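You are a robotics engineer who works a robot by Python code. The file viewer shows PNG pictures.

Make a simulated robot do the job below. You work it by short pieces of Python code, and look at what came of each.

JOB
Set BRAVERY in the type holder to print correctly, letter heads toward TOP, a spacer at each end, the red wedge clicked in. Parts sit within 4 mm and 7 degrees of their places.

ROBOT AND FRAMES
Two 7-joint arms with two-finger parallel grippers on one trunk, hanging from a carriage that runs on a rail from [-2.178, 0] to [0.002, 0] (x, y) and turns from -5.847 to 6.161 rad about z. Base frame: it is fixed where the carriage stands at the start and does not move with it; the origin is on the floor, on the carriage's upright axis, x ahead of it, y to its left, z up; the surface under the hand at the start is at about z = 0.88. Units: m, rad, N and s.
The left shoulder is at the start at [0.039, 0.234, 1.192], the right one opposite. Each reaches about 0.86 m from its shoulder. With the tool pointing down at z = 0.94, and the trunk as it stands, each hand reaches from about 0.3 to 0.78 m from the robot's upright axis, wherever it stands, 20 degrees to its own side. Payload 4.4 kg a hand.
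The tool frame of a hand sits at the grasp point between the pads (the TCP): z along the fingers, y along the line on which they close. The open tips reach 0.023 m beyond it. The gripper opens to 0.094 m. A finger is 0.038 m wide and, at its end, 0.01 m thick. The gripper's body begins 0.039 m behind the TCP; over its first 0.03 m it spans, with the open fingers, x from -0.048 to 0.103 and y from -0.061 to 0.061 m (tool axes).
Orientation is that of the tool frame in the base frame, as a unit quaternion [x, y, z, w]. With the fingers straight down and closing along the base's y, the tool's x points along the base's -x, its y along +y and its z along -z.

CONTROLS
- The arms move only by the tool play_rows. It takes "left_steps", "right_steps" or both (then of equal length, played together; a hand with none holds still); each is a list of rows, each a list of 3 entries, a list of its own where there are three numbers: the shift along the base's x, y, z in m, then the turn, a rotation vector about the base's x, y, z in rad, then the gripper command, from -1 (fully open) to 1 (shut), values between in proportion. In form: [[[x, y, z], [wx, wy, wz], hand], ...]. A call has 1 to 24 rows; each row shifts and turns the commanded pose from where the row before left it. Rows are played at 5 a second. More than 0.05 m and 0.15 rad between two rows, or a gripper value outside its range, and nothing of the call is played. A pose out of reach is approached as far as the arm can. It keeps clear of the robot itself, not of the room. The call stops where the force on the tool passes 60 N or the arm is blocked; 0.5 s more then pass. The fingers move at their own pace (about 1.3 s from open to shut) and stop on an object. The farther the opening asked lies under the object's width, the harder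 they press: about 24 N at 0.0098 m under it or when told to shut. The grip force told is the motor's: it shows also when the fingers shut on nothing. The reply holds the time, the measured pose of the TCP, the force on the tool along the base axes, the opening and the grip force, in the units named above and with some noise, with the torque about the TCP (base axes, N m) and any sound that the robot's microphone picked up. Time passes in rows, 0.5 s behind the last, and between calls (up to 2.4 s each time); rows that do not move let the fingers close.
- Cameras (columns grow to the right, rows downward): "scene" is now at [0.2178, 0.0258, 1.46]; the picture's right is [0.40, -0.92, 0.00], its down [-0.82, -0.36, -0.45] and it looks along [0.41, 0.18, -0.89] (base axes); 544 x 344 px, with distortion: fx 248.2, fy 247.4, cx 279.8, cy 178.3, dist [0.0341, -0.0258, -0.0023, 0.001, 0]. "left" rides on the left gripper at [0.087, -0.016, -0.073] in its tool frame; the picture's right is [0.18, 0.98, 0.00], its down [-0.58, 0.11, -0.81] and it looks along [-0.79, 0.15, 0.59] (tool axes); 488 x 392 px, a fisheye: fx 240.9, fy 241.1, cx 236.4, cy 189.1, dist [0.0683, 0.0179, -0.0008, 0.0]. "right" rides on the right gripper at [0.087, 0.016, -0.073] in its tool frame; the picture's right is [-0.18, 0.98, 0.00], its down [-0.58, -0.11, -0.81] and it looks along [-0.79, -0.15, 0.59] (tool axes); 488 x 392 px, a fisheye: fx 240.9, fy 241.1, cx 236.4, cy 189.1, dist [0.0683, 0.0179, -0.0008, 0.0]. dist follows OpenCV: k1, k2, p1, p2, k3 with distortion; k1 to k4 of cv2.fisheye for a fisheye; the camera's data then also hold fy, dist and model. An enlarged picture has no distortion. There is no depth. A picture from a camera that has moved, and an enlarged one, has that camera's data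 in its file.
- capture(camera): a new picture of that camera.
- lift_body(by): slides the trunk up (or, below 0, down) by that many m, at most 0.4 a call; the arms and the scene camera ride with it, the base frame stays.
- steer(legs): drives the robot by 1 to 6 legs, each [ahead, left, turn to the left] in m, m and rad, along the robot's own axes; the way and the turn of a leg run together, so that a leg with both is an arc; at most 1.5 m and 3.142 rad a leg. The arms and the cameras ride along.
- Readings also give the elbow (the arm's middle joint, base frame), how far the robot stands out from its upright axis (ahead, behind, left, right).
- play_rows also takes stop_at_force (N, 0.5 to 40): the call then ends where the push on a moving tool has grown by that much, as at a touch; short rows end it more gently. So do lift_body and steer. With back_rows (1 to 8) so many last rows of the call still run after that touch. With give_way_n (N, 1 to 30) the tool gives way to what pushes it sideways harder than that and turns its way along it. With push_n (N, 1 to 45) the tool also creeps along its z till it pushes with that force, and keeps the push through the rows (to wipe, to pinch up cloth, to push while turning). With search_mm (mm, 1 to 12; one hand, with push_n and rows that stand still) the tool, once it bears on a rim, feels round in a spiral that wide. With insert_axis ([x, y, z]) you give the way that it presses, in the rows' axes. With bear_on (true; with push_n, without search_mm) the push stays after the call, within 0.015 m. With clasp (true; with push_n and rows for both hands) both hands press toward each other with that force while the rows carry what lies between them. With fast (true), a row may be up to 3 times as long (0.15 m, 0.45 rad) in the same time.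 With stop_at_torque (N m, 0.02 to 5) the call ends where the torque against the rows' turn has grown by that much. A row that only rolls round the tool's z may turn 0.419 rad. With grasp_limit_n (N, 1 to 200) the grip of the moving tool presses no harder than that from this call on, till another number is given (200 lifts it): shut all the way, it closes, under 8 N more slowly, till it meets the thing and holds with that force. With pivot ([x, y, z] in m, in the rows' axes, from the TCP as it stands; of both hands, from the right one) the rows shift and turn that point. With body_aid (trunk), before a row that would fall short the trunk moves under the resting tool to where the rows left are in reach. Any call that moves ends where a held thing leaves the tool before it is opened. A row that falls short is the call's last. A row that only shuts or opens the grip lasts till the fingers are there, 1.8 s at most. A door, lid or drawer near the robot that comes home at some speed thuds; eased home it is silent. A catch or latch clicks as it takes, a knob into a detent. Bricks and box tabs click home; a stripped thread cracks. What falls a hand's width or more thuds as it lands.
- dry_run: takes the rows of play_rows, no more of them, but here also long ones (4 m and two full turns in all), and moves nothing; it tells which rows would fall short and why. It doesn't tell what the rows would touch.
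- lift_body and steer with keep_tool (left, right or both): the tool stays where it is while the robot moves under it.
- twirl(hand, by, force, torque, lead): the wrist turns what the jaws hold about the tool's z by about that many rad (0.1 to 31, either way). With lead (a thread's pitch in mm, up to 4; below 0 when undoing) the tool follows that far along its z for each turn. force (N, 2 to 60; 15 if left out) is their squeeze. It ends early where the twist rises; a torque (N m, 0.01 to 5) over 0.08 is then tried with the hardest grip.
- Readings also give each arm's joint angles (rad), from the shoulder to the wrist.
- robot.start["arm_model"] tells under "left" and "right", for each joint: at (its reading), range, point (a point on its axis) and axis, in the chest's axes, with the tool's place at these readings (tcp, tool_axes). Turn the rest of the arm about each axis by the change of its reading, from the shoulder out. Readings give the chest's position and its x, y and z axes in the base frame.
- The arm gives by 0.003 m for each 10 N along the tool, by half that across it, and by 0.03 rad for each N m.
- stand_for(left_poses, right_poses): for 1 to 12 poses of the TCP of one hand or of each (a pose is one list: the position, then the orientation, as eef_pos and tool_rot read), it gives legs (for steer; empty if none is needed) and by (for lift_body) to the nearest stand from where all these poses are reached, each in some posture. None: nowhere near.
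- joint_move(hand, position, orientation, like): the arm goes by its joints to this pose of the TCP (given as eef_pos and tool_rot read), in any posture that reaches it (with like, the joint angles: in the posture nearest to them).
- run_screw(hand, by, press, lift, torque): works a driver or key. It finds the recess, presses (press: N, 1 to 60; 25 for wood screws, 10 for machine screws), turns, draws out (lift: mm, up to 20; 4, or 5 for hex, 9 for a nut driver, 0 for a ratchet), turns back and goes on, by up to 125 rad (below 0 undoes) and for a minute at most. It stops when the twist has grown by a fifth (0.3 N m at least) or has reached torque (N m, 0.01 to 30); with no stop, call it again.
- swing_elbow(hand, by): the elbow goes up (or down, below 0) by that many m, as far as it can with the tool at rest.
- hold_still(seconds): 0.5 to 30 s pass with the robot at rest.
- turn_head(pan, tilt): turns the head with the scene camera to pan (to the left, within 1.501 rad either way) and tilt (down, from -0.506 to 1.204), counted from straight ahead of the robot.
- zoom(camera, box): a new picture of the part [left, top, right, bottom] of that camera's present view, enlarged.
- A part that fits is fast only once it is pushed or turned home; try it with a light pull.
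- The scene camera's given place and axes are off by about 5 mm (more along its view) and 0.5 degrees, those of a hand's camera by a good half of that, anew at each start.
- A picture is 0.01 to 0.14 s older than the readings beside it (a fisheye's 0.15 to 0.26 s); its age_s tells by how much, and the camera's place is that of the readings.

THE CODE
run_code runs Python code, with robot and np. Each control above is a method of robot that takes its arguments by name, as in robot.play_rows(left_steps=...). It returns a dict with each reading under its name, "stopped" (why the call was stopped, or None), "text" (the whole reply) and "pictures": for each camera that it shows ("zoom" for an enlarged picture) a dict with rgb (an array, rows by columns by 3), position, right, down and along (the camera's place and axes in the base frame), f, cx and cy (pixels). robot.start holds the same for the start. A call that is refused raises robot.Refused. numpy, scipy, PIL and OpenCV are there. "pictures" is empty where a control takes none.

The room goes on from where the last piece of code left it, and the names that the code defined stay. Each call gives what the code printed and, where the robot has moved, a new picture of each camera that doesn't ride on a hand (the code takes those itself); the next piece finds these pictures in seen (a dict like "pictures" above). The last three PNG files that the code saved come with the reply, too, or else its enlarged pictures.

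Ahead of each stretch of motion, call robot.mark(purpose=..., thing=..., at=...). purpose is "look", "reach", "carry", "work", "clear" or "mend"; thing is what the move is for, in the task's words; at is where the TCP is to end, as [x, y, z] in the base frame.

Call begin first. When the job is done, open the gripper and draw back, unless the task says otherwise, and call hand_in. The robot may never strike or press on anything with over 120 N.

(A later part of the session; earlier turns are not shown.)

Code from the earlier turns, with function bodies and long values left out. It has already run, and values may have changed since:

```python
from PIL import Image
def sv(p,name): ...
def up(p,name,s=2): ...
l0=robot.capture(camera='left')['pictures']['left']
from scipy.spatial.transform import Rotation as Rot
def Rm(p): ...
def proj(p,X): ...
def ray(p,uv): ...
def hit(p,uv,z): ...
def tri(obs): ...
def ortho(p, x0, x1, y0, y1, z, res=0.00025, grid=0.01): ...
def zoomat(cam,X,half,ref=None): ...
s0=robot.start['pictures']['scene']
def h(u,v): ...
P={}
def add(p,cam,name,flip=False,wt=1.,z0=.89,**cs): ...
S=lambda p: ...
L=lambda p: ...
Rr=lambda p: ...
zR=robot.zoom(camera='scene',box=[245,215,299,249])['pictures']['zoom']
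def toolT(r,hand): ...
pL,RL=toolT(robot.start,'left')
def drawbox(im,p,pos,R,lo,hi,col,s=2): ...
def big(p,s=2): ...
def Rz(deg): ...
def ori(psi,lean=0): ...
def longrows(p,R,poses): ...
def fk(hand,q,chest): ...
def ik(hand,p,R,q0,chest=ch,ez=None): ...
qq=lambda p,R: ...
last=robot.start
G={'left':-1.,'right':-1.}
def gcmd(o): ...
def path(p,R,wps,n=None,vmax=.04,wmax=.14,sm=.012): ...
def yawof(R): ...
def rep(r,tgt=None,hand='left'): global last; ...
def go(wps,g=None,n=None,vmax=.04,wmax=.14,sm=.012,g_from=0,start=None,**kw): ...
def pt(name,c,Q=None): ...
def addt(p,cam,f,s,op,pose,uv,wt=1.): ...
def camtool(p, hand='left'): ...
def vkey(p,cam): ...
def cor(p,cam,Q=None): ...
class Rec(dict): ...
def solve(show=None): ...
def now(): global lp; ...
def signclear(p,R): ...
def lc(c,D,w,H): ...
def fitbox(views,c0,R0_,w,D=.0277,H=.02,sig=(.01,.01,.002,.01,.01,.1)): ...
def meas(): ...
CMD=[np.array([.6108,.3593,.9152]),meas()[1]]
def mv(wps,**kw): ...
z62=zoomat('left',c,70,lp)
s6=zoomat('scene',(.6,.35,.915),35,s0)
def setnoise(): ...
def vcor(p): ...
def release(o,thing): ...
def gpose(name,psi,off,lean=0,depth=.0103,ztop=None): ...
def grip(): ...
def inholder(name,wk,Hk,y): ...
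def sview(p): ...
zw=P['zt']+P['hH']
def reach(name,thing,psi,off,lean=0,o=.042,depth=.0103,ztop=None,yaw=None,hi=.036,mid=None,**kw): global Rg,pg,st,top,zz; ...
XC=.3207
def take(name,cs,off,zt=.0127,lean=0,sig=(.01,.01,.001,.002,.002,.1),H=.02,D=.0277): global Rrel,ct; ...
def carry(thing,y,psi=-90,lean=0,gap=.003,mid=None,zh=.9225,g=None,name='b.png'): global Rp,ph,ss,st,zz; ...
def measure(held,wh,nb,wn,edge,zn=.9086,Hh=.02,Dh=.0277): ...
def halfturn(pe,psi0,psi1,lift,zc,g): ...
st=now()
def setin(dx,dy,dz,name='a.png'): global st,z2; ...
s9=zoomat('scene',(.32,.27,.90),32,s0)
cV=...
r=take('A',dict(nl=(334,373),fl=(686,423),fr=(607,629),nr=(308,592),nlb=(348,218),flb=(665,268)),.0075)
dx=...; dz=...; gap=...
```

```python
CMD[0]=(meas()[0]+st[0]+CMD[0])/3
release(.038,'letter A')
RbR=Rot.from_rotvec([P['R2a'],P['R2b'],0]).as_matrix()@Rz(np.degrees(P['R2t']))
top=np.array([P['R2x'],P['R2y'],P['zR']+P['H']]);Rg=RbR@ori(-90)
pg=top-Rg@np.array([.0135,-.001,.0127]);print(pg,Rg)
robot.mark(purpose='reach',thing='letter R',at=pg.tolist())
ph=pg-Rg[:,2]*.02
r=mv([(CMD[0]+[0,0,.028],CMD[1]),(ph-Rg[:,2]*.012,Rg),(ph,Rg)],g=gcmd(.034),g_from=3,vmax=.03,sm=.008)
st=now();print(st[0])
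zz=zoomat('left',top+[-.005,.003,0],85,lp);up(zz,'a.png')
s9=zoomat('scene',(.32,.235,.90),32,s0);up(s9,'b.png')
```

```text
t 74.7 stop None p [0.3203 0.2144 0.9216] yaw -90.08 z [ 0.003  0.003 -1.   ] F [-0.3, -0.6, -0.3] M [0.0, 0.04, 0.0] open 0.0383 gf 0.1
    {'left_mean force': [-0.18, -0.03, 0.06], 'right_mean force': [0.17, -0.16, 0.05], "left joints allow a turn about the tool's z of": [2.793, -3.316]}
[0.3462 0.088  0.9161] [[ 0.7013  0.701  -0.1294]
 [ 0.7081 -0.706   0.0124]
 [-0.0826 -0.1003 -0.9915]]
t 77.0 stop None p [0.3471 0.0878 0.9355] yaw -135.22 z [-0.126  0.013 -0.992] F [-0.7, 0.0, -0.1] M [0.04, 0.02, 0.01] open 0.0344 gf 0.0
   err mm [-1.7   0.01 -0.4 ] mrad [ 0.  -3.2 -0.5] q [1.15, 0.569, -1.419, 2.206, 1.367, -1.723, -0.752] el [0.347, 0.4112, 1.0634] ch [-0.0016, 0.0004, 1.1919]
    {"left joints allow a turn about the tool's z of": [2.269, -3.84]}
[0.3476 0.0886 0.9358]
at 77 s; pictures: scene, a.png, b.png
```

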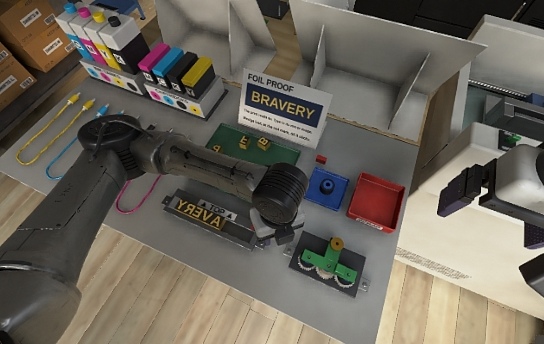

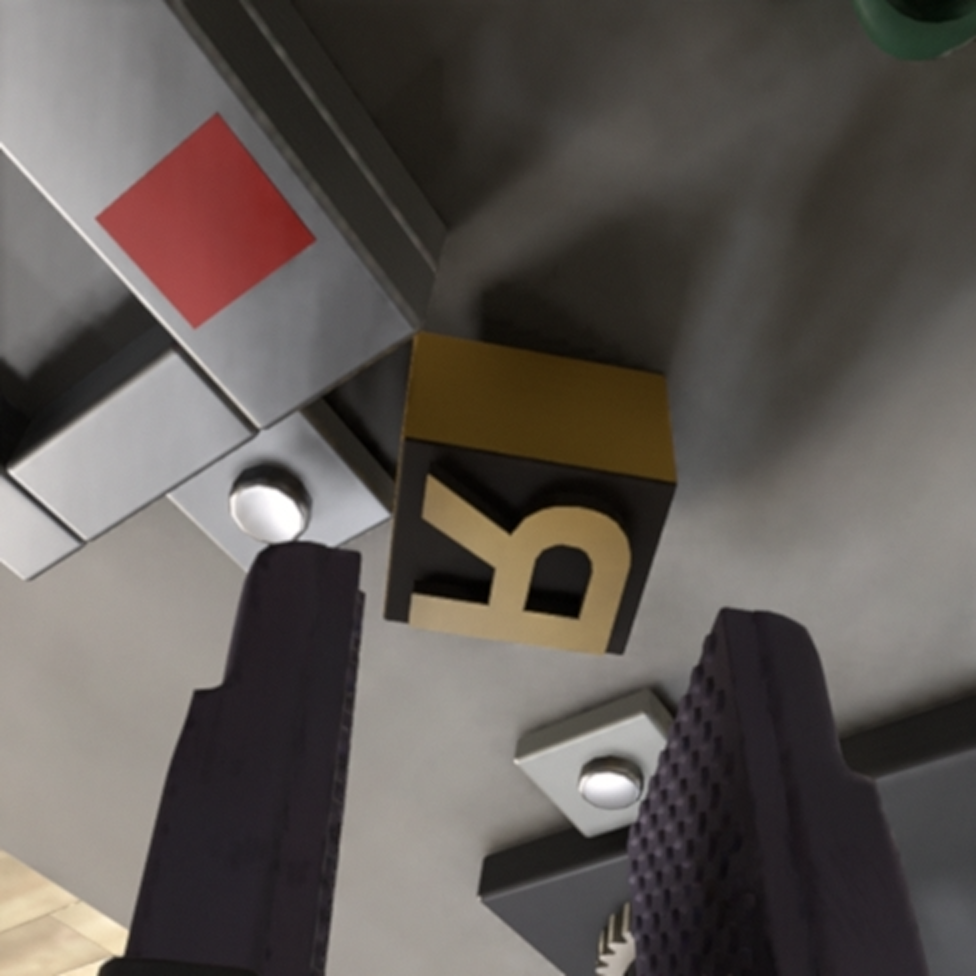

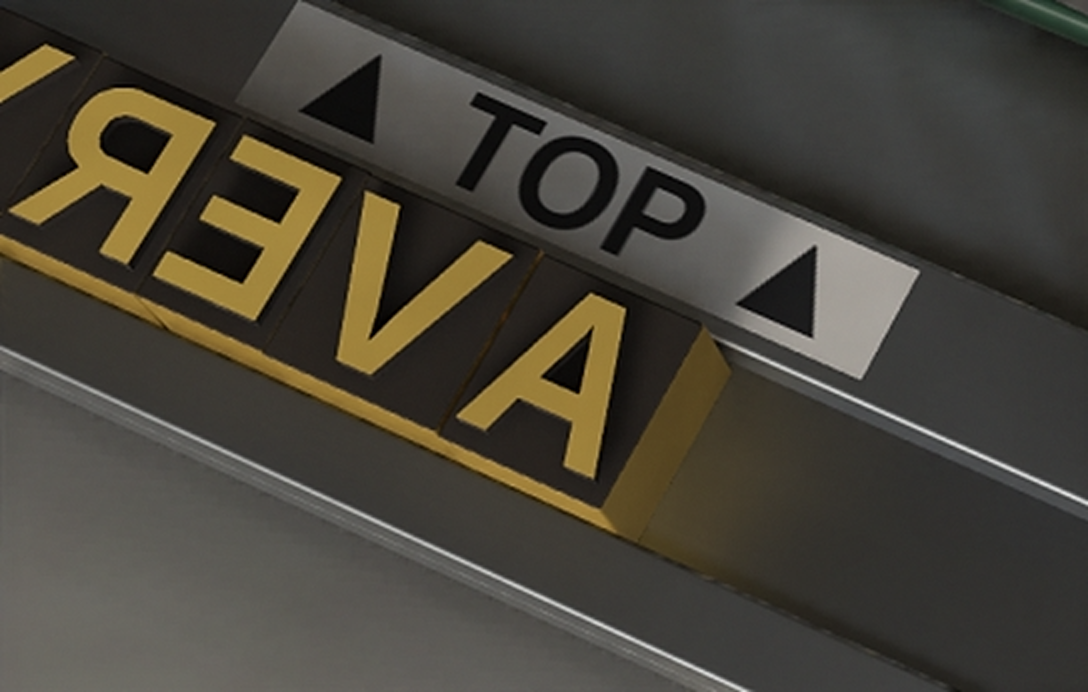

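```python
cA,_=fitbox([(S(s9),dict(nl=(439,436),nr=(602,510),fr=(705,324),fl=(543,254),frb=(731,372)))],np.array([.32,.222,.9086]),Rz(0),.0247,sig=(.01,.01,.0003,.002,.002,.1));print(hit(S(s9),h(920,271),zw),pt('top','Lfr'))
zR2=zz
add(zz,'left','top',wt=.6,Mnl=(96,218),Mfl=(217,113),Mfr=(317,239),Mnr=(195,329))
add(zz,'left','R2',wt=.6,nl=(403,436),fl=(677,484),fr=(623,655),nr=(384,618),nlb=(416,332),flb=(665,377))
add(zz,'left','O',wt=.3,fr=(418,328),nr=(27,581));add(zz,'left','C',wt=.3,fr=(174,346),nr=(4,468))
setnoise();solve('R2x R2y zR R2t R2a R2b Cx Cy Cb Ce Mnr_y Mnl_y'.split())
RbR=Rot.from_rotvec([P['R2a'],P['R2b'],0]).as_matrix()@Rz(np.degrees(P['R2t']))
top=np.array([P['R2x'],P['R2y'],P['zR']+P['H']]);tcp=st[0]+vcor(zz);print(vcor(zz),'in tool',(top-tcp)@st[1],Rot.from_matrix(RbR@ori(-90)@st[1].T).as_rotvec())
q=L(zz);print('end face',hit(q,[h(415,331),h(260,430),h(85,544)],zw),'bolt',tri([(q,h(268,508)),(S(zR),h(336,565))]),'other tab',hit(q,[h(515,762),h(645,708),h(610,786)],.886))
for off in (.0115,.0125,.0135):
    pg=top-Rg@np.array([off,-.001,.0127]);print(off,[pg+Rg@np.array(v) for v in ((.019,-.028,.023),(.019,-.028,.016),(-.019,.028,.023),(.019,.028,.023))])
```

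```text
box [0.3206 0.2213 0.9086] rpy [0.01 0.03 0.31] rms 0.70
[[0.3556 0.1891 0.898 ]] [0.3556 0.1891 0.898 ]
rms 0.8309693766460153 [('left', 'SA', 'nl', array([-4.1, -1.4])), ('left', 'SA', 'nrb', array([ 1. , -4.1])), ('scene', 'B', 'fr', array([-1.5,  2.7])), ('scene', 'tool', ('s1', -1, 0), array([-0.7,  3.6])), ('scene', 'tool', ('s2', -1, 0), array([-0.6,  3.1])), ('left', 'V', 'nl', array([-3.5,  2. ]))]
R2x 352.9(0.3); R2y 98.7(0.2); zR 882.6(0.6); R2t -45.0(0.2); R2a 8.2(4.9); R2b 126.3(4.7); Cx 320.7(0.3); Cy 239.3(0.2); Cb 211.3(0.3); Ce 11.1(0.2); Mnr_y 133.9(0.2); Mnl_y 145.7(0.2)
[ 0.0011 -0.0008 -0.    ] in tool [ 0.0133 -0.0015  0.0324] [-0.0047 -0.0024  0.0014]
end face [[0.3564 0.1225 0.898 ]
 [0.3356 0.1225 0.898 ]
 [0.3063 0.1224 0.898 ]] bolt (array([0.3209, 0.1099, 0.887 ]), [0.00020576767483626048, 0.00020576767483619852]) other tab [[0.32   0.0566 0.886 ]
 [0.3432 0.0575 0.886 ]
 [0.3299 0.0452 0.886 ]]
0.0115 [array([0.3379, 0.1232, 0.8946]), array([0.3388, 0.1231, 0.9015]), array([0.3505, 0.0567, 0.8921]), array([0.3772, 0.0836, 0.889 ])]
0.0125 [array([0.3372, 0.1225, 0.8947]), array([0.3381, 0.1224, 0.9016]), array([0.3498, 0.056 , 0.8922]), array([0.3765, 0.0829, 0.889 ])]
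0.0135 [array([0.3365, 0.1218, 0.8947]), array([0.3374, 0.1217, 0.9017]), array([0.3491, 0.0553, 0.8923]), array([0.3758, 0.0822, 0.8891])]
at 77 s; pictures: none, as the robot has not moved
```

```python
r=mv([(CMD[0]+st[1]@np.array([0,0,.0197]),Rg)],n=5,stop_at_force=4)
st=now();print(st[0]);zz=zoomat('left',top+[-.003,.002,0],75,lp);up(zz,'a.png')
```

```text
t 78.4 stop None p [0.346  0.0892 0.9159] yaw -135.10 z [-0.124  0.013 -0.992] F [0.4, 0.3, -0.8] M [0.01, 0.01, 0.01] open 0.0344 gf 0.0
   err mm [-0.27  1.15 -0.46] mrad [ 0.9 -5.1  1.3] q [1.119, 0.572, -1.443, 2.197, 1.318, -1.702, -0.763] el [0.3399, 0.4131, 1.0498] ch [-0.0014, 0.0006, 1.1919]
    {"left joints allow a turn about the tool's z of": [2.269, -3.84]}
[0.3459 0.0894 0.9175]
at 78 s; pictures: scene, a.png
```

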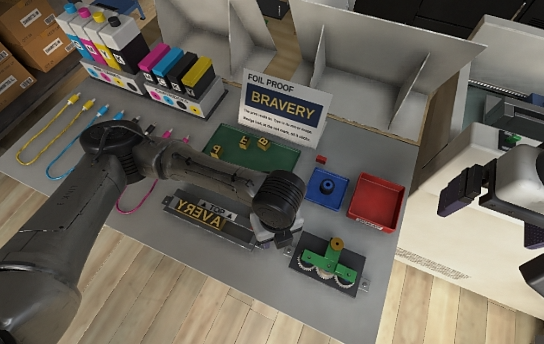

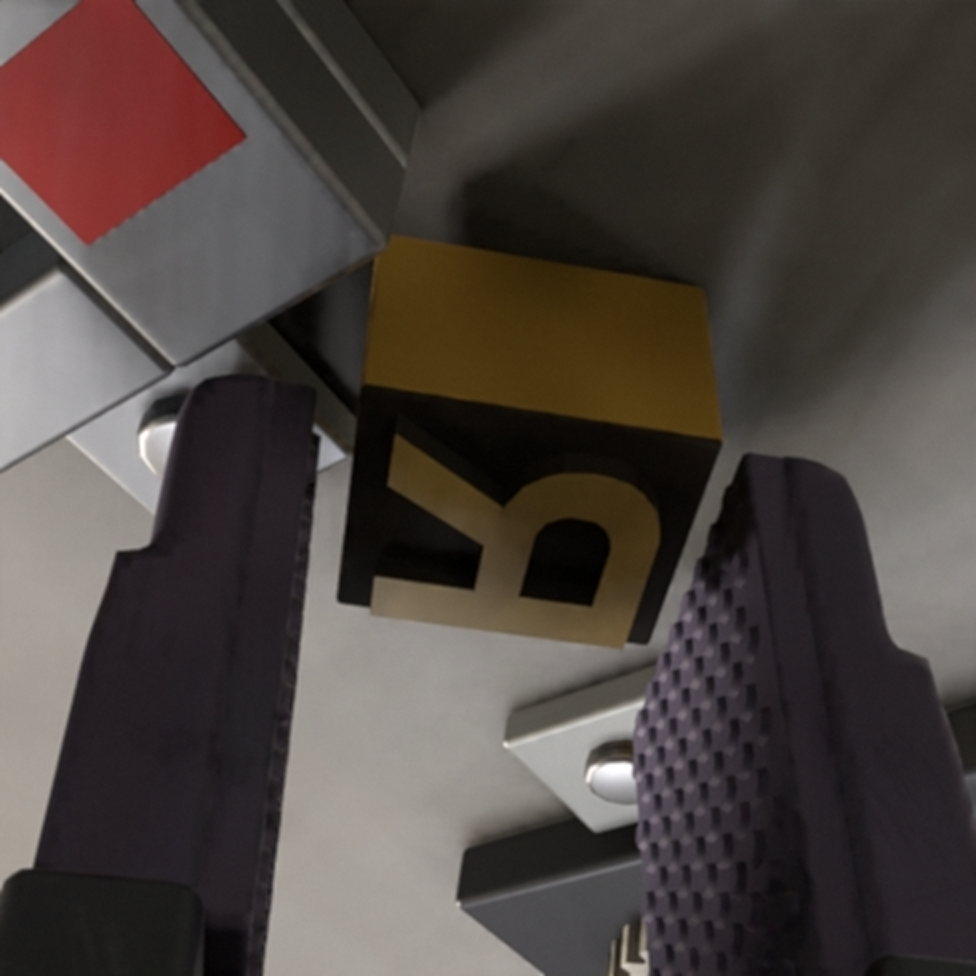

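```python
c,Rb=fitbox([(L(zz),dict(nl=(362,383),fl=(723,441),fr=(647,644),nr=(337,601),flb=(705,288)))],top,RbR,.0227,sig=(.003,.003,.001,.005,.005,.05));cin=(c-st[0])@st[1];print(cin)
d=st[1]@np.array([min(max(cin[0]-.012,0),.001),0,np.clip(cin[2]-.0127,0,.0015)])
G['left']=1.
r=robot.play_rows(left_steps=[[d.tolist(),[0,0,0],1]]+[[[0,0,0],[0,0,0],1]]*2);rep(r);CMD[0]=CMD[0]+d
assert .025<r['left_opening']<.03
ct=np.array([.0125,0,.0127])
robot.mark(purpose='carry',thing='letter R',at=[XC,.185,.9215])
r=mv([(CMD[0]+[0,-.001,.012],Rg)],n=3)
st=now();print(st[0]);zz=zoomat('left',top+[0,0,.012],75,lp);im=big(zz);drawbox(im,L(zz),st[0]+st[1]@ct,st[1],(-.0114,-.0138,0),(.0114,.0138,.02),(0,255,0));Image.fromarray(im).save('a.png')
```

```text
box [0.3535 0.1003 0.9029] rpy [ -4.62   5.3  -45.09] rms 0.39
[ 0.0142 -0.0009  0.0137]
t 79.1 stop None p [0.3463 0.0884 0.916 ] yaw -135.22 z [-0.127  0.014 -0.992] F [-0.6, -0.9, 1.4] M [0.0, -0.01, -0.04] open 0.0275 gf 23.3
    {'left_mean force': [-0.2, 0.11, 1.23], 'right_mean force': [0.01, -0.21, 0.21], "left joints allow a turn about the tool's z of": [2.269, -3.84]}
t 80.2 stop None p [0.3457 0.0884 0.9271] yaw -134.96 z [-0.125  0.01  -0.992] F [-0.5, -0.5, -1.7] M [-0.03, 0.05, -0.03] open 0.0275 gf 23.8
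   err mm [-1.15  0.63 -0.18] mrad [-1.5 -4.   4.1] q [1.134, 0.569, -1.429, 2.203, 1.344, -1.714, -0.754] el [0.3422, 0.4107, 1.0587] ch [-0.0015, 0.0006, 1.1919]
    {"left joints allow a turn about the tool's z of": [2.269, -3.84]}
[0.3463 0.088  0.9261]
at 80 s; pictures: scene, a.png
```

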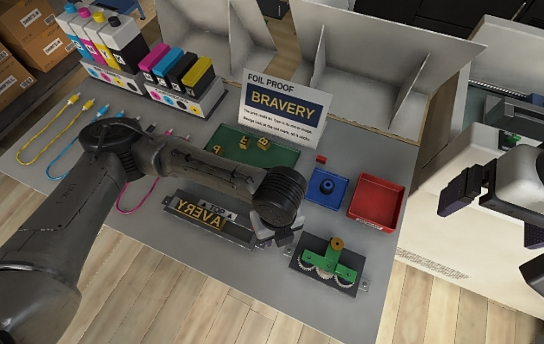

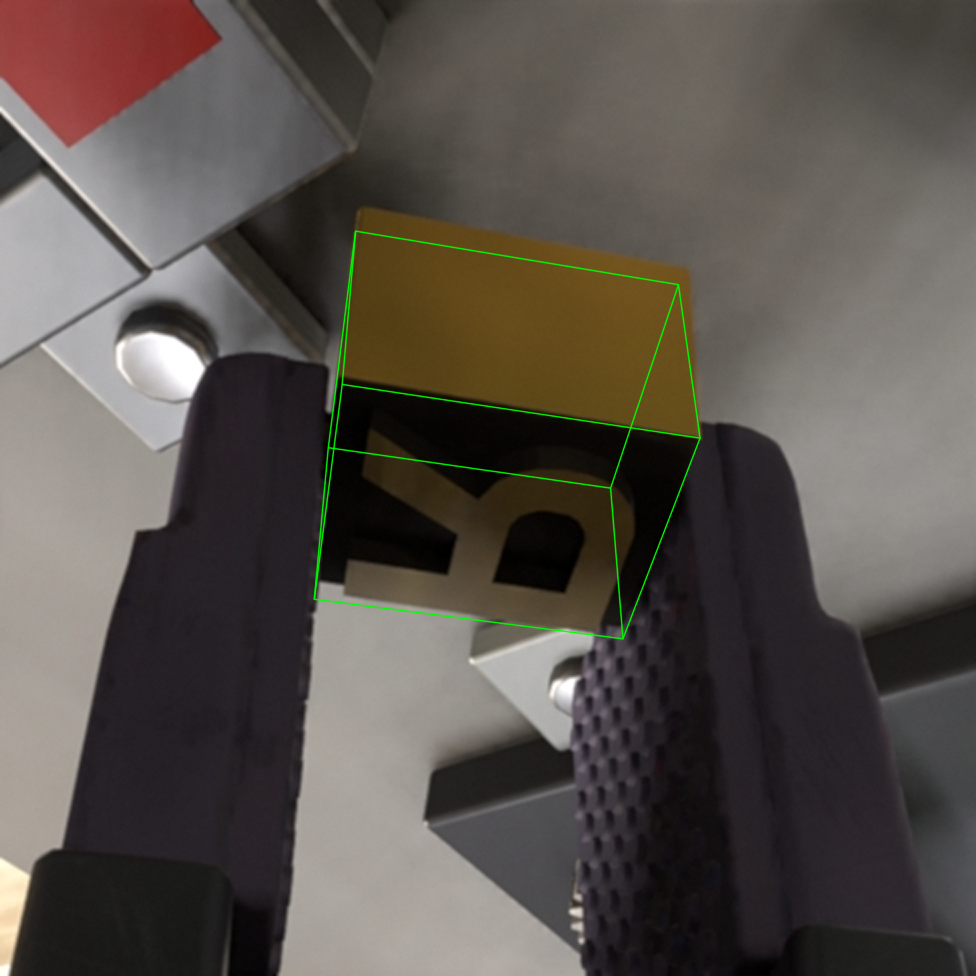

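```python
c,Rb=fitbox([(L(zz),dict(nl=(341,380),fl=(701,438),nlb=(359,206),flb=(690,270),nr=(317,580)))],st[0]+st[1]@ct,RbR,.0227,sig=(.005,.005,.005,.1,.1,.1));cin=(c-st[0])@st[1];print(cin)
Rrel=st[1].T@Rb;print(np.degrees(Rot.from_matrix(ori(-90)@Rrel).as_rotvec()))
```

```text
box [0.3537 0.0974 0.9119] rpy [  0.07   4.77 -45.23] rms 0.98
[ 0.0131 -0.0001  0.0132]
[ 4.7748 -0.9789  0.0018]
at 80 s; pictures: none, as the robot has not moved
```

```python
ct=np.array([.0131,0,.0132]);y=cA[1]-.0242
Rp=ori(-90,4.7);ph=np.array([XC,y-.003,.9225])-Rp@ct
r=mv([(CMD[0]+[0,0,.026],CMD[1]),(ph+[0,0,.02],Rp),(ph,Rp)],sm=.008,vmax=.022)
st=now();print(st[0]);zz=zoomat('left',(.323,y+.008,.905),85,lp);up(zz,'b.png')
```

```text
t 82.4 stop None p [0.3202 0.1821 0.9382] yaw -89.93 z [-0.003 -0.082 -0.997] F [0.0, -0.7, -0.4] M [-0.06, 0.0, -0.02] open 0.0275 gf 23.8
   err mm [-0.5   0.02  1.47] mrad [-0.   2.9  1.3] q [1.021, 0.923, -1.307, 2.449, 1.234, -1.618, -0.11] el [0.2559, 0.5147, 1.0681] ch [-0.0014, 0.0004, 1.1919]
    {"left joints allow a turn about the tool's z of": [2.967, -3.142]}
[0.3217 0.1823 0.9371]
at 82 s; pictures: scene, b.png
```

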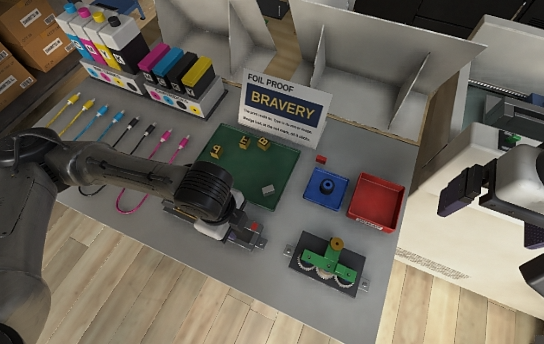

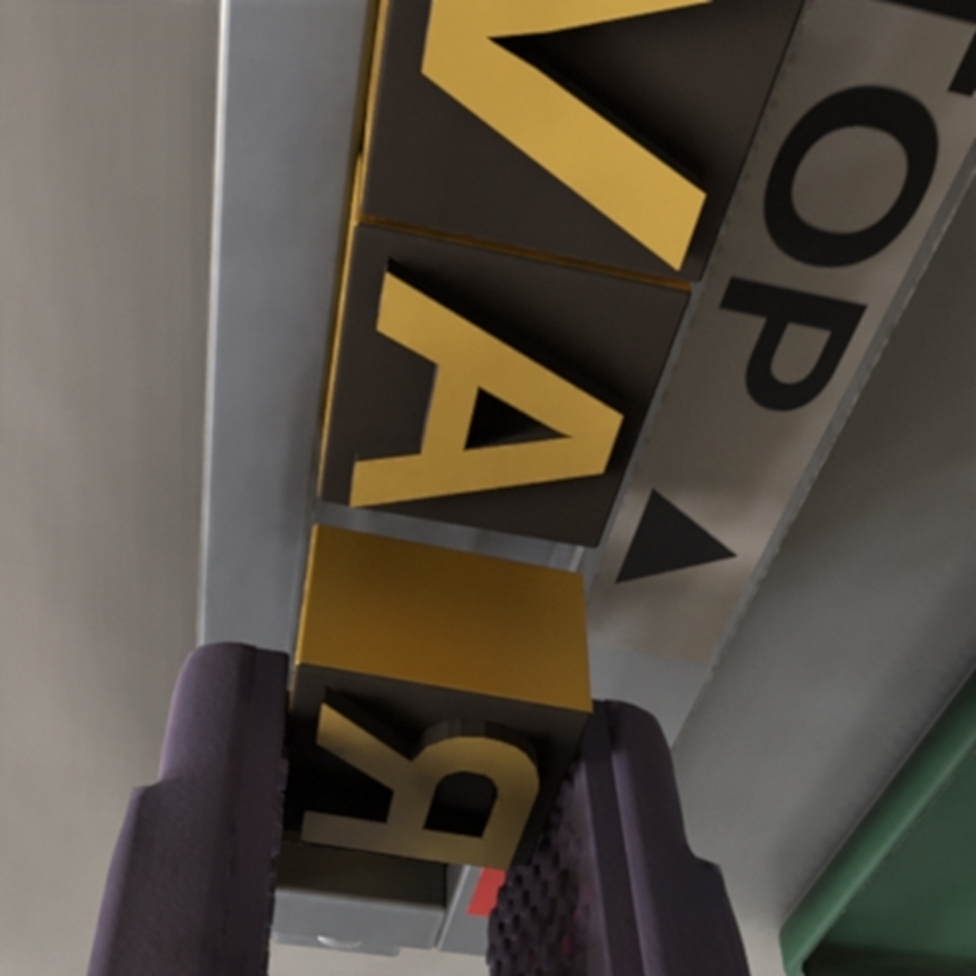

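```python
held=dict(nl=(297,662),fl=(592,712),nlb=(316,524),flb=(583,574),nr=(278,829))
c,Rb=fitbox([(L(zz),held)],st[0]+st[1]@ct,Rz(0),.0227,sig=(.005,.005,.001,.1,.1,.1))
dx,gap,dz=measure(held,.023,dict(nl=(356,224),fl=(691,291),fr=(597,548),nr=(319,503)),.025,[(221,10),(197,630)])
if np.degrees(Rot.from_matrix(Rb).magnitude())<2.5: setin(dx,gap-.0002,dz)
```

```text
box [0.3214 0.1945 0.9231] rpy [-0.67 -1.25  0.27] rms 0.58
box [0.3217 0.2224 0.9054] rpy [0.02 0.04 0.27] rms 1.08
box [0.3215 0.1944 0.923 ] rpy [-0.36 -0.79 -0.03] rms 0.70
in tool [ 0.0133 -0.0002  0.013 ] edge [0.2962 0.296 ] dx 0.44 gap 4.04 height 17.61
t 84.2 stop stopped in row 6 (left hand): the force on the tool changed by as much as was asked; the commanded pose now lies on the row's line, as far along as the tool got p [0.3202 0.1854 0.9238] yaw -90.09 z [-0.004 -0.081 -0.997] F [0.1, 0.1, 0.6] M [0.01, 0.0, -0.03] open 0.0274 gf 23.5
   err mm [-0.94 -0.52  6.69] mrad [ 1.4  4.2 -1.6] q [0.991, 0.932, -1.325, 2.436, 1.19, -1.597, -0.129] el [0.2506, 0.5181, 1.0609] ch [-0.0014, 0.0005, 1.1918]
    {"left joints allow a turn about the tool's z of": [2.967, -3.316], 'stopped in row 6 (left hand)': "the force on the tool changed by as much as was asked; the commanded pose now lies on the row's line, as far along as the tool got"}
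[0.3207 0.1841 0.9225]
at 84 s; pictures: scene, a.png
```

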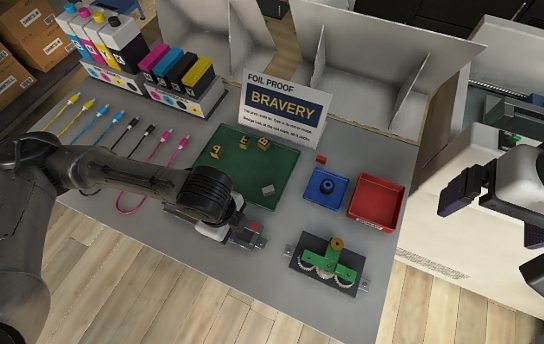

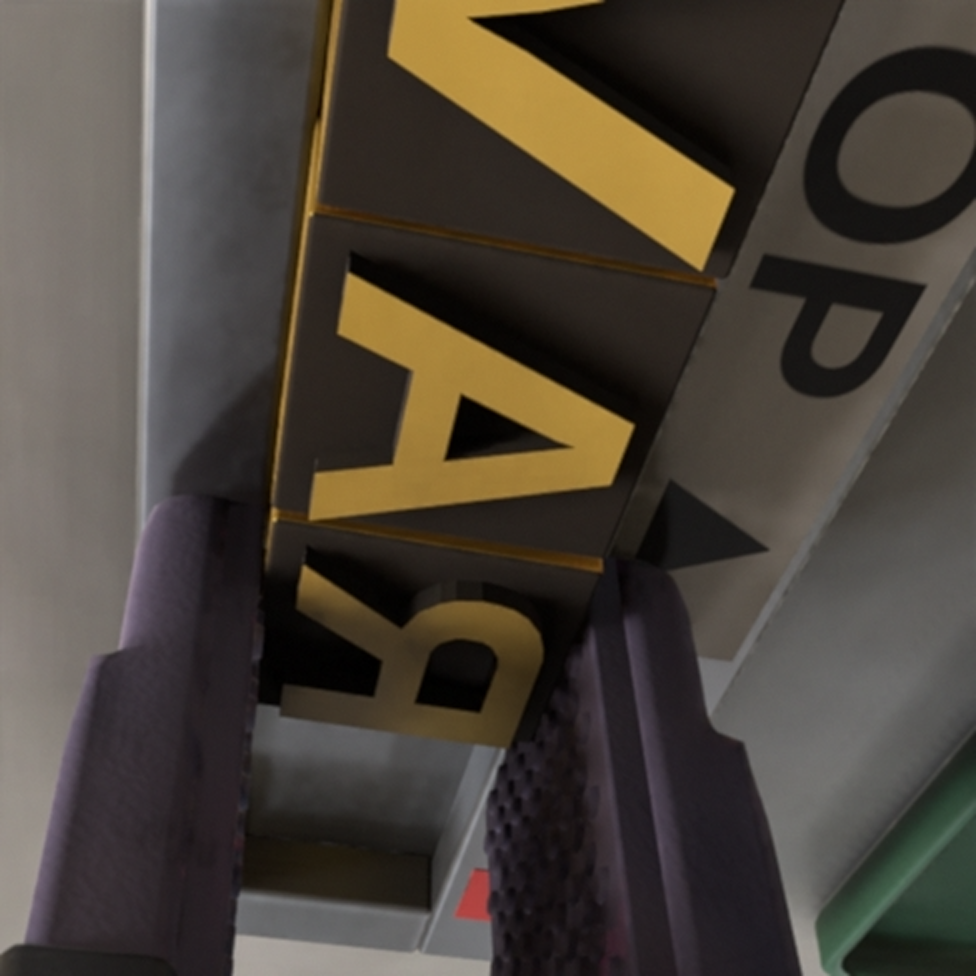

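```python
tp=camtool(z62);Rc=Rm(l0)@RL;tc=(l0['position']-pL)@RL
def housing(v,s): return tc+np.array([s[0]*v[0]+v[4],s[1]*v[1]+v[5],-(v[2] if s[2]>0 else v[3])])@Rc
import itertools
v0=np.array([.012,.012,.025,0,0,0])
for s in itertools.product((-1,1),repeat=3): print(s,((proj(S(s6),tp[0]+tp[1]@housing(v0,s))+.5)*2-.5).round())
rr=robot.capture(camera='right')['pictures']['right']
X=st[0]+st[1]@tc
zq=zoomat('scene',X,30,s0);up(zq,'a.png');up(rr,'b.png')
zq2=zoomat('scene',rr['position'],45,s0);up(zq2,'c.png')
```

```text
(-1, -1, -1) [304. 545.]
(-1, -1, 1) [232. 586.]
(-1, 1, -1) [308. 392.]
(-1, 1, 1) [235. 428.]
(1, -1, -1) [160. 515.]
(1, -1, 1) [ 83. 554.]
(1, 1, -1) [161. 362.]
(1, 1, 1) [ 83. 397.]
at 84 s; pictures: a.png, b.png, c.png
```

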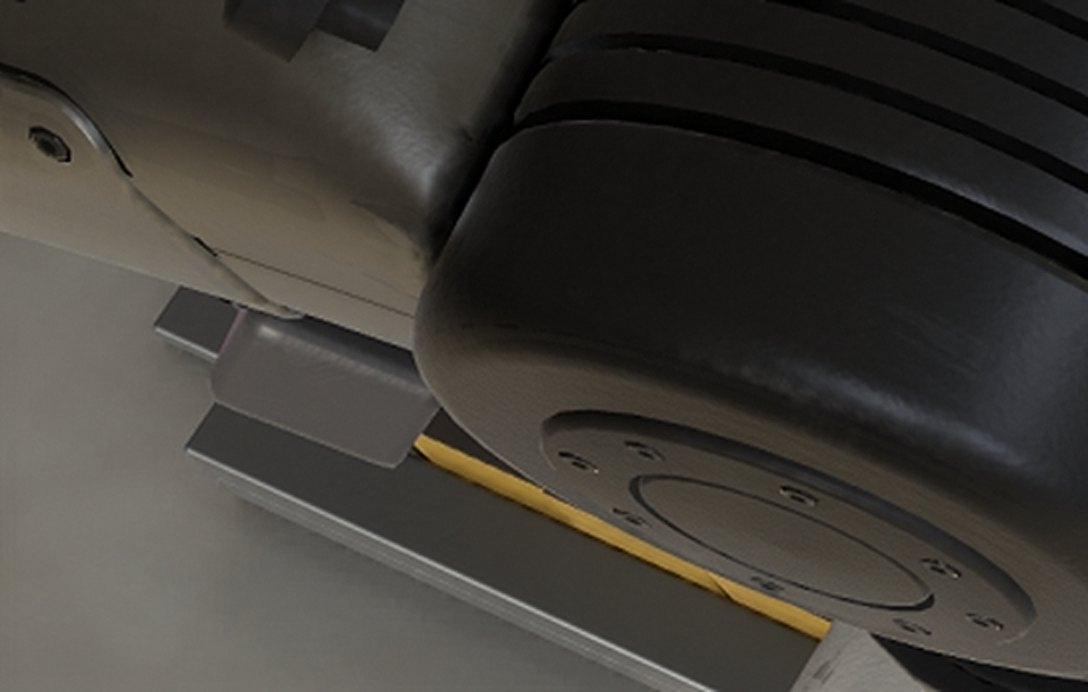

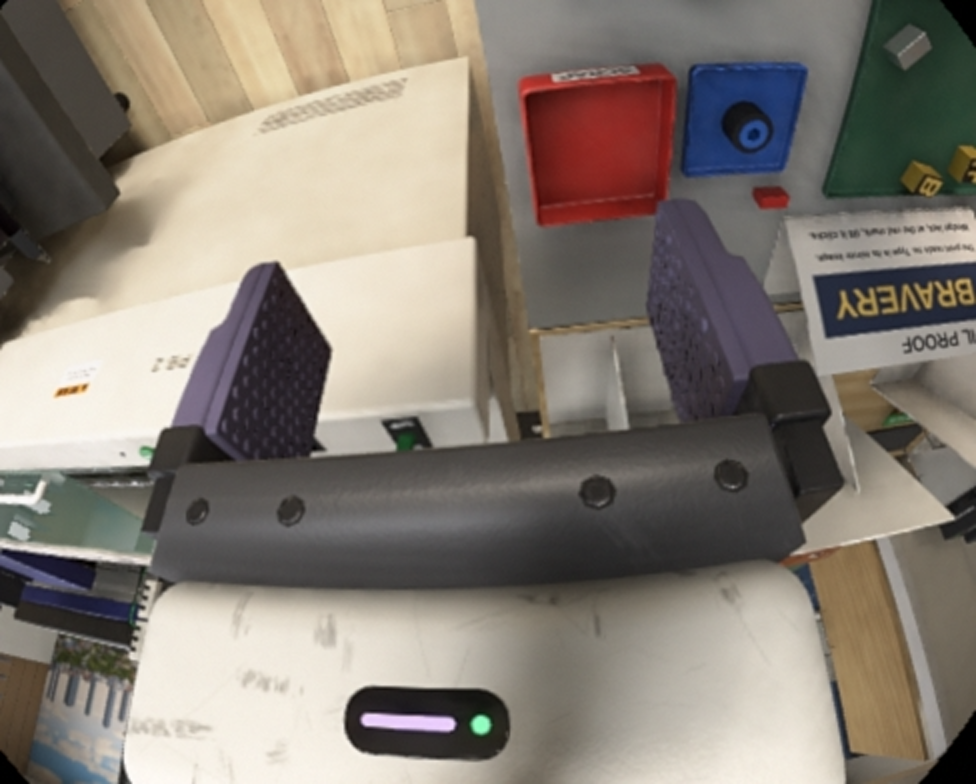

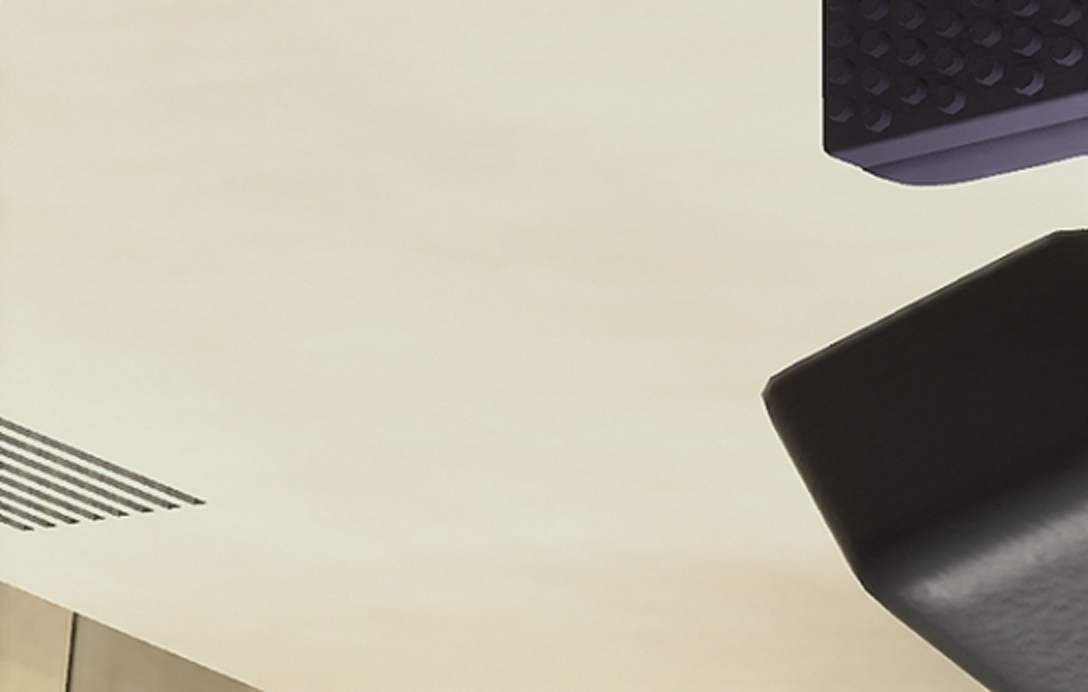

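```python
a_,b_,c_=pt('pt','sgbl'),pt('pt','sgbr'),pt('pt','sgtl');nS=np.cross(b_-a_,c_-a_);nS/=np.linalg.norm(nS);nS*=-np.sign(nS[0])
HC=np.array([housing(np.array([.013,.013,.026,0,0,0]),s) for s in itertools.product((-1,1),repeat=3)]);print(HC)
for lean in (0,-3,-5,-7,-9):
    for off in (.0085,.012):
        pg_,Rg_,_=gpose('B',-193.2,off,lean,.0105-(.019+off)*np.sin(np.radians(-lean)));print(lean,off,'clear %.1f'%(((pg_+HC@Rg_.T-a_)@nS).min()*1e3))
p_,R_=CMD
pg_,Rg_,_=gpose('B',-13.2,-.0085)
seq=[(p_+[0,0,.03],R_),(pg_+[0,0,.04],Rg_),(pg_,Rg_),(pg_+[0,0,.04],Rg_),((XC,.163,.957),ori(90)),((XC,.163,.935),ori(90)),((XC,.166,.921),ori(90)),((XC,.166,.921),ori(93)),((XC,.166,.921),ori(96)),((XC,.166,.921),ori(100))]
print(robot.dry_run(left_steps=longrows(p_,R_,seq))['text'])
for ez in (1.0,1.03,1.06): print(ik('left',np.array((XC,.166,.921)),ori(90),np.array(last['left_joint angles'])+[0,0,0,0,0,0,3],ez=ez))
```

```text
[[ 0.0925 -0.0307 -0.063 ]
 [ 0.1131 -0.0346 -0.0784]
 [ 0.0774 -0.0279 -0.0839]
 [ 0.0979 -0.0318 -0.0993]
 [ 0.0973 -0.0052 -0.063 ]
 [ 0.1179 -0.0091 -0.0784]
 [ 0.0822 -0.0024 -0.0839]
 [ 0.1027 -0.0063 -0.0994]]
0 0.0085 clear -0.6
0 0.012 clear 2.4
-3 0.0085 clear 7.0
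-3 0.012 clear 9.9
-5 0.0085 clear 12.2
-5 0.012 clear 15.1
-7 0.0085 clear 17.4
-7 0.012 clear 20.4
-9 0.0085 clear 22.7
-9 0.012 clear 25.7
left hand would fall short: row 5, 10 (row 5: joint 6, 7 at its end (1 is at the shoulder); short by 0.004 m and 0.035 rad; another posture of the arm reaches the last pose; with body_aid the robot looks for a place from which the rows are in reach)
(array([ 0.7654,  0.761 , -1.076 ,  2.4149,  1.1023, -1.8946,  3.002 ]), np.float64(0.00020014863834597074), array([0.2495, 0.4721, 0.9929]))
(array([ 0.7663,  0.7615, -1.077 ,  2.4148,  1.1026, -1.8937,  3.002 ]), np.float64(0.0010188085700019644), array([0.2496, 0.4723, 0.9931]))
(array([ 0.7672,  0.762 , -1.0779,  2.4147,  1.103 , -1.8927,  3.002 ]), np.float64(0.0018397512414542738), array([0.2497, 0.4724, 0.9934]))
at 84 s; pictures: scene
```

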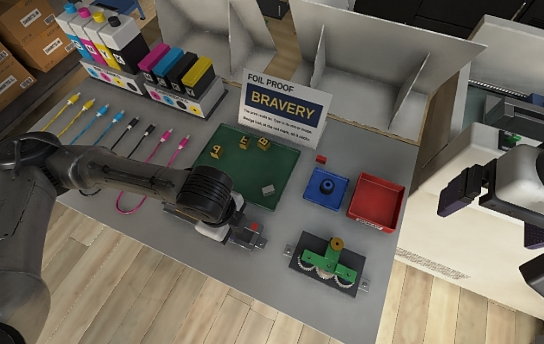

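```python
CMD[0]=(meas()[0]+st[0]+CMD[0])/3
release(.038,'letter R')
pg,Rg,top=gpose('B',-193.2,.009,-3,.009)
robot.mark(purpose='reach',thing='letter B',at=pg.tolist())
r=mv([(CMD[0]+[0,0,.03],CMD[1]),(pg+[-.004,0,.034],Rg),(pg+[0,0,.019],Rg)],g=gcmd(.035),g_from=3,vmax=.03,sm=.008)
st=now();print(st[0])
zz=zoomat('left',top,75,lp);im=big(zz);drawbox(im,L(zz),top,Rz(-103.2),(-.0138,-.0108,-.02),(.0138,.0108,0),(0,255,0));Image.fromarray(im).save('a.png')
s9=zoomat('scene',(.32,.2,.90),32,s0);up(s9,'b.png')
s10=zoomat('scene',st[0]+st[1]@tc,35,s0);up(s10,'c.png')
```

```text
t 85.0 stop None p [0.3203 0.1853 0.9237] yaw -90.09 z [-0.004 -0.081 -0.997] F [0.6, -0.4, 0.0] M [0.02, 0.01, 0.03] open 0.0384 gf 0.0
    {'left_mean force': [0.14, -0.35, 0.32], 'right_mean force': [0.06, -0.06, -0.09], "left joints allow a turn about the tool's z of": [2.967, -3.316]}
t 88.8 stop None p [0.5571 0.2229 0.9379] yaw 166.56 z [ 0.047 -0.014 -0.999] F [0.8, -0.6, -0.1] M [0.01, 0.0, 0.0] open 0.0353 gf 0.0
   err mm [ 0.19 -0.4   0.76] mrad [-1.4  4.2 -4.2] q [1.274, 0.735, -1.401, 1.662, 1.321, -1.518, -2.464] el [0.3252, 0.4626, 1.1089] ch [-0.0014, 0.0006, 1.1919]
    {"left joints allow a turn about the tool's z of": [0.524, -5.585]}
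[0.5575 0.2223 0.9377]
at 89 s; pictures: scene, a.png, b.png, c.png
```

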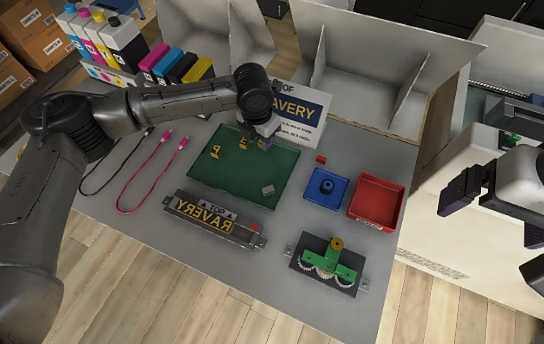

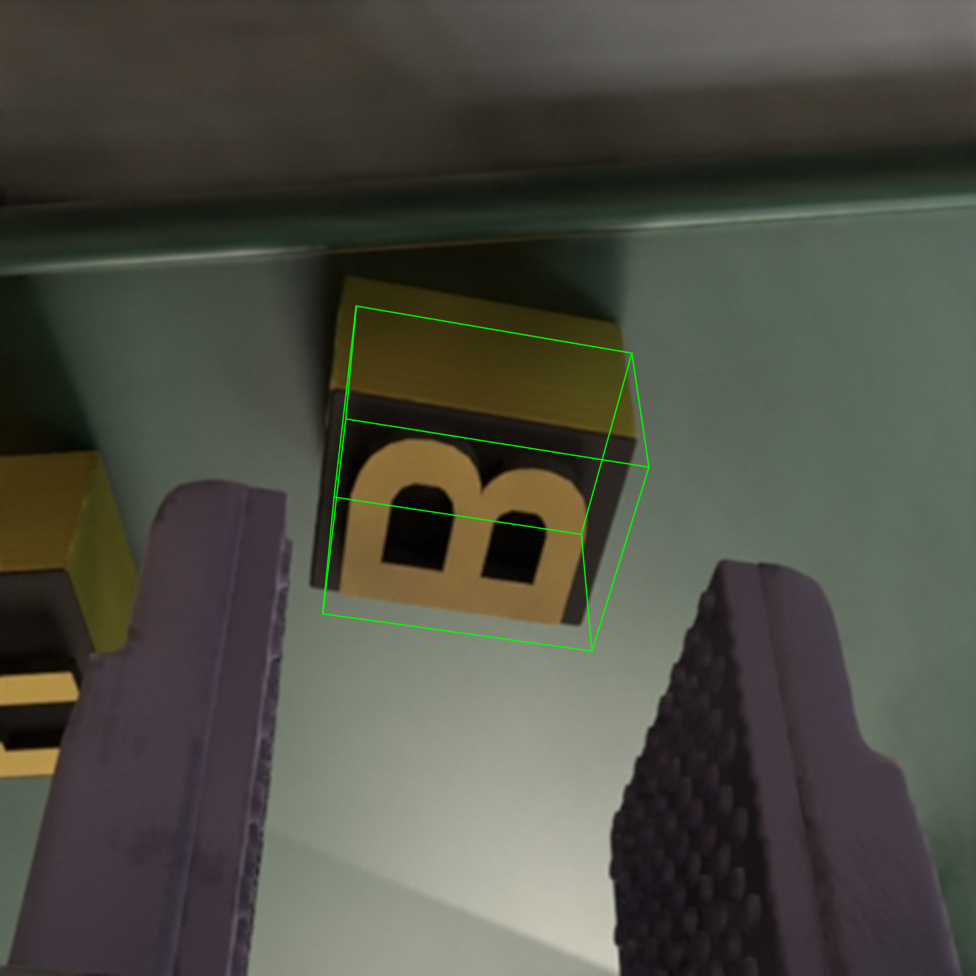

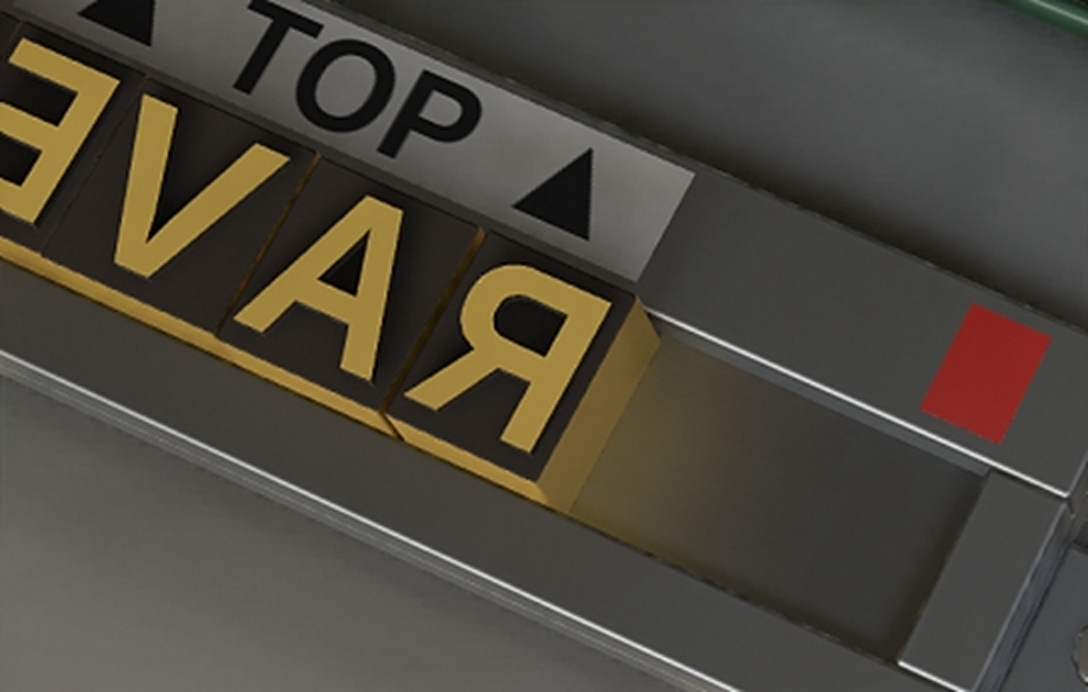

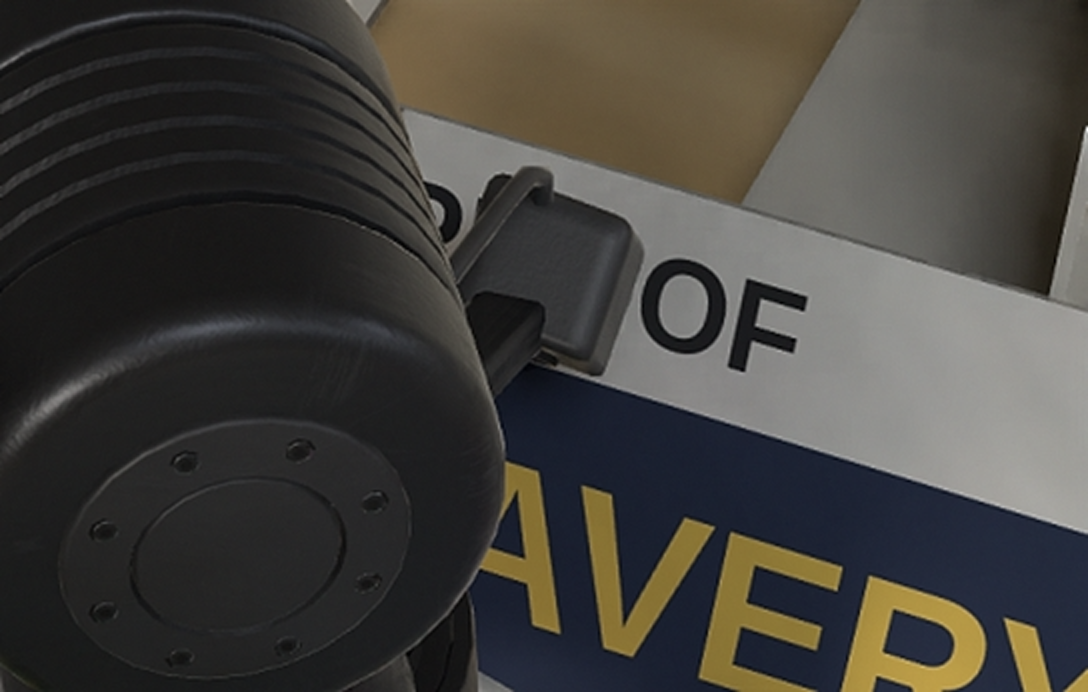

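```python
cR2,_=fitbox([(S(s9),dict(nl=(385,413),nr=(538,482),fr=(637,296),fl=(486,231),frb=(661,345)))],np.array([.32,.197,.9086]),Rz(0),.0227,sig=(.01,.01,.0003,.002,.002,.1));print(hit(S(s9),h(695,174),zw),pt('top','Lfr'),hit(S(s9),[h(898,661),h(988,470)],zw))
c,Rb=fitbox([(L(zz),dict(nl=(332,388),fl=(637,438),fr=(581,626),nr=(310,587),nlb=(346,276),flb=(619,324)))],top,Rz(-103.2),.0217,sig=(.01,.01,.0015,.002,.002,.1))
ct=np.array([.0095,0,.014]);d=c-st[0]-st[1]@ct;print(d,((st[0]+d+HC@st[1].T-a_)@nS).min())
assert np.abs(d[:2]).max()<.004
r=mv([(CMD[0]+[d[0],d[1],-.007],Rg),(CMD[0]+d,Rg)],n=5,sm=.002,stop_at_force=4)
st=now();print(st[0]);zz=zoomat('left',top,75,lp);up(zz,'a.png')
```

```text
box [0.3204 0.1967 0.9086] rpy [-0.02  0.06 -0.05] rms 1.39
[[0.3552 0.1895 0.898 ]] [0.3552 0.1893 0.8983] [[0.3068 0.1333 0.898 ]
 [0.3344 0.1338 0.898 ]]
box [0.5682 0.2221 0.9028] rpy [   0.03    0.01 -103.31] rms 0.69
[ 0.0008  0.0021 -0.0214] 0.0045681171347100305
t 90.2 stop None p [0.5571 0.2261 0.9171] yaw 166.78 z [ 0.049 -0.014 -0.999] F [0.5, 0.8, 0.2] M [0.02, 0.0, -0.02] open 0.0353 gf 0.1
   err mm [-0.63  0.7   1.38] mrad [-1.7  2.2 -0.3] q [1.241, 0.735, -1.412, 1.642, 1.295, -1.484, -2.475] el [0.3253, 0.4627, 1.0986] ch [-0.0015, 0.0005, 1.1919]
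    {"left joints allow a turn about the tool's z of": [0.524, -5.76]}
[0.5576 0.2259 0.9152]
at 90 s; pictures: scene, a.png
```

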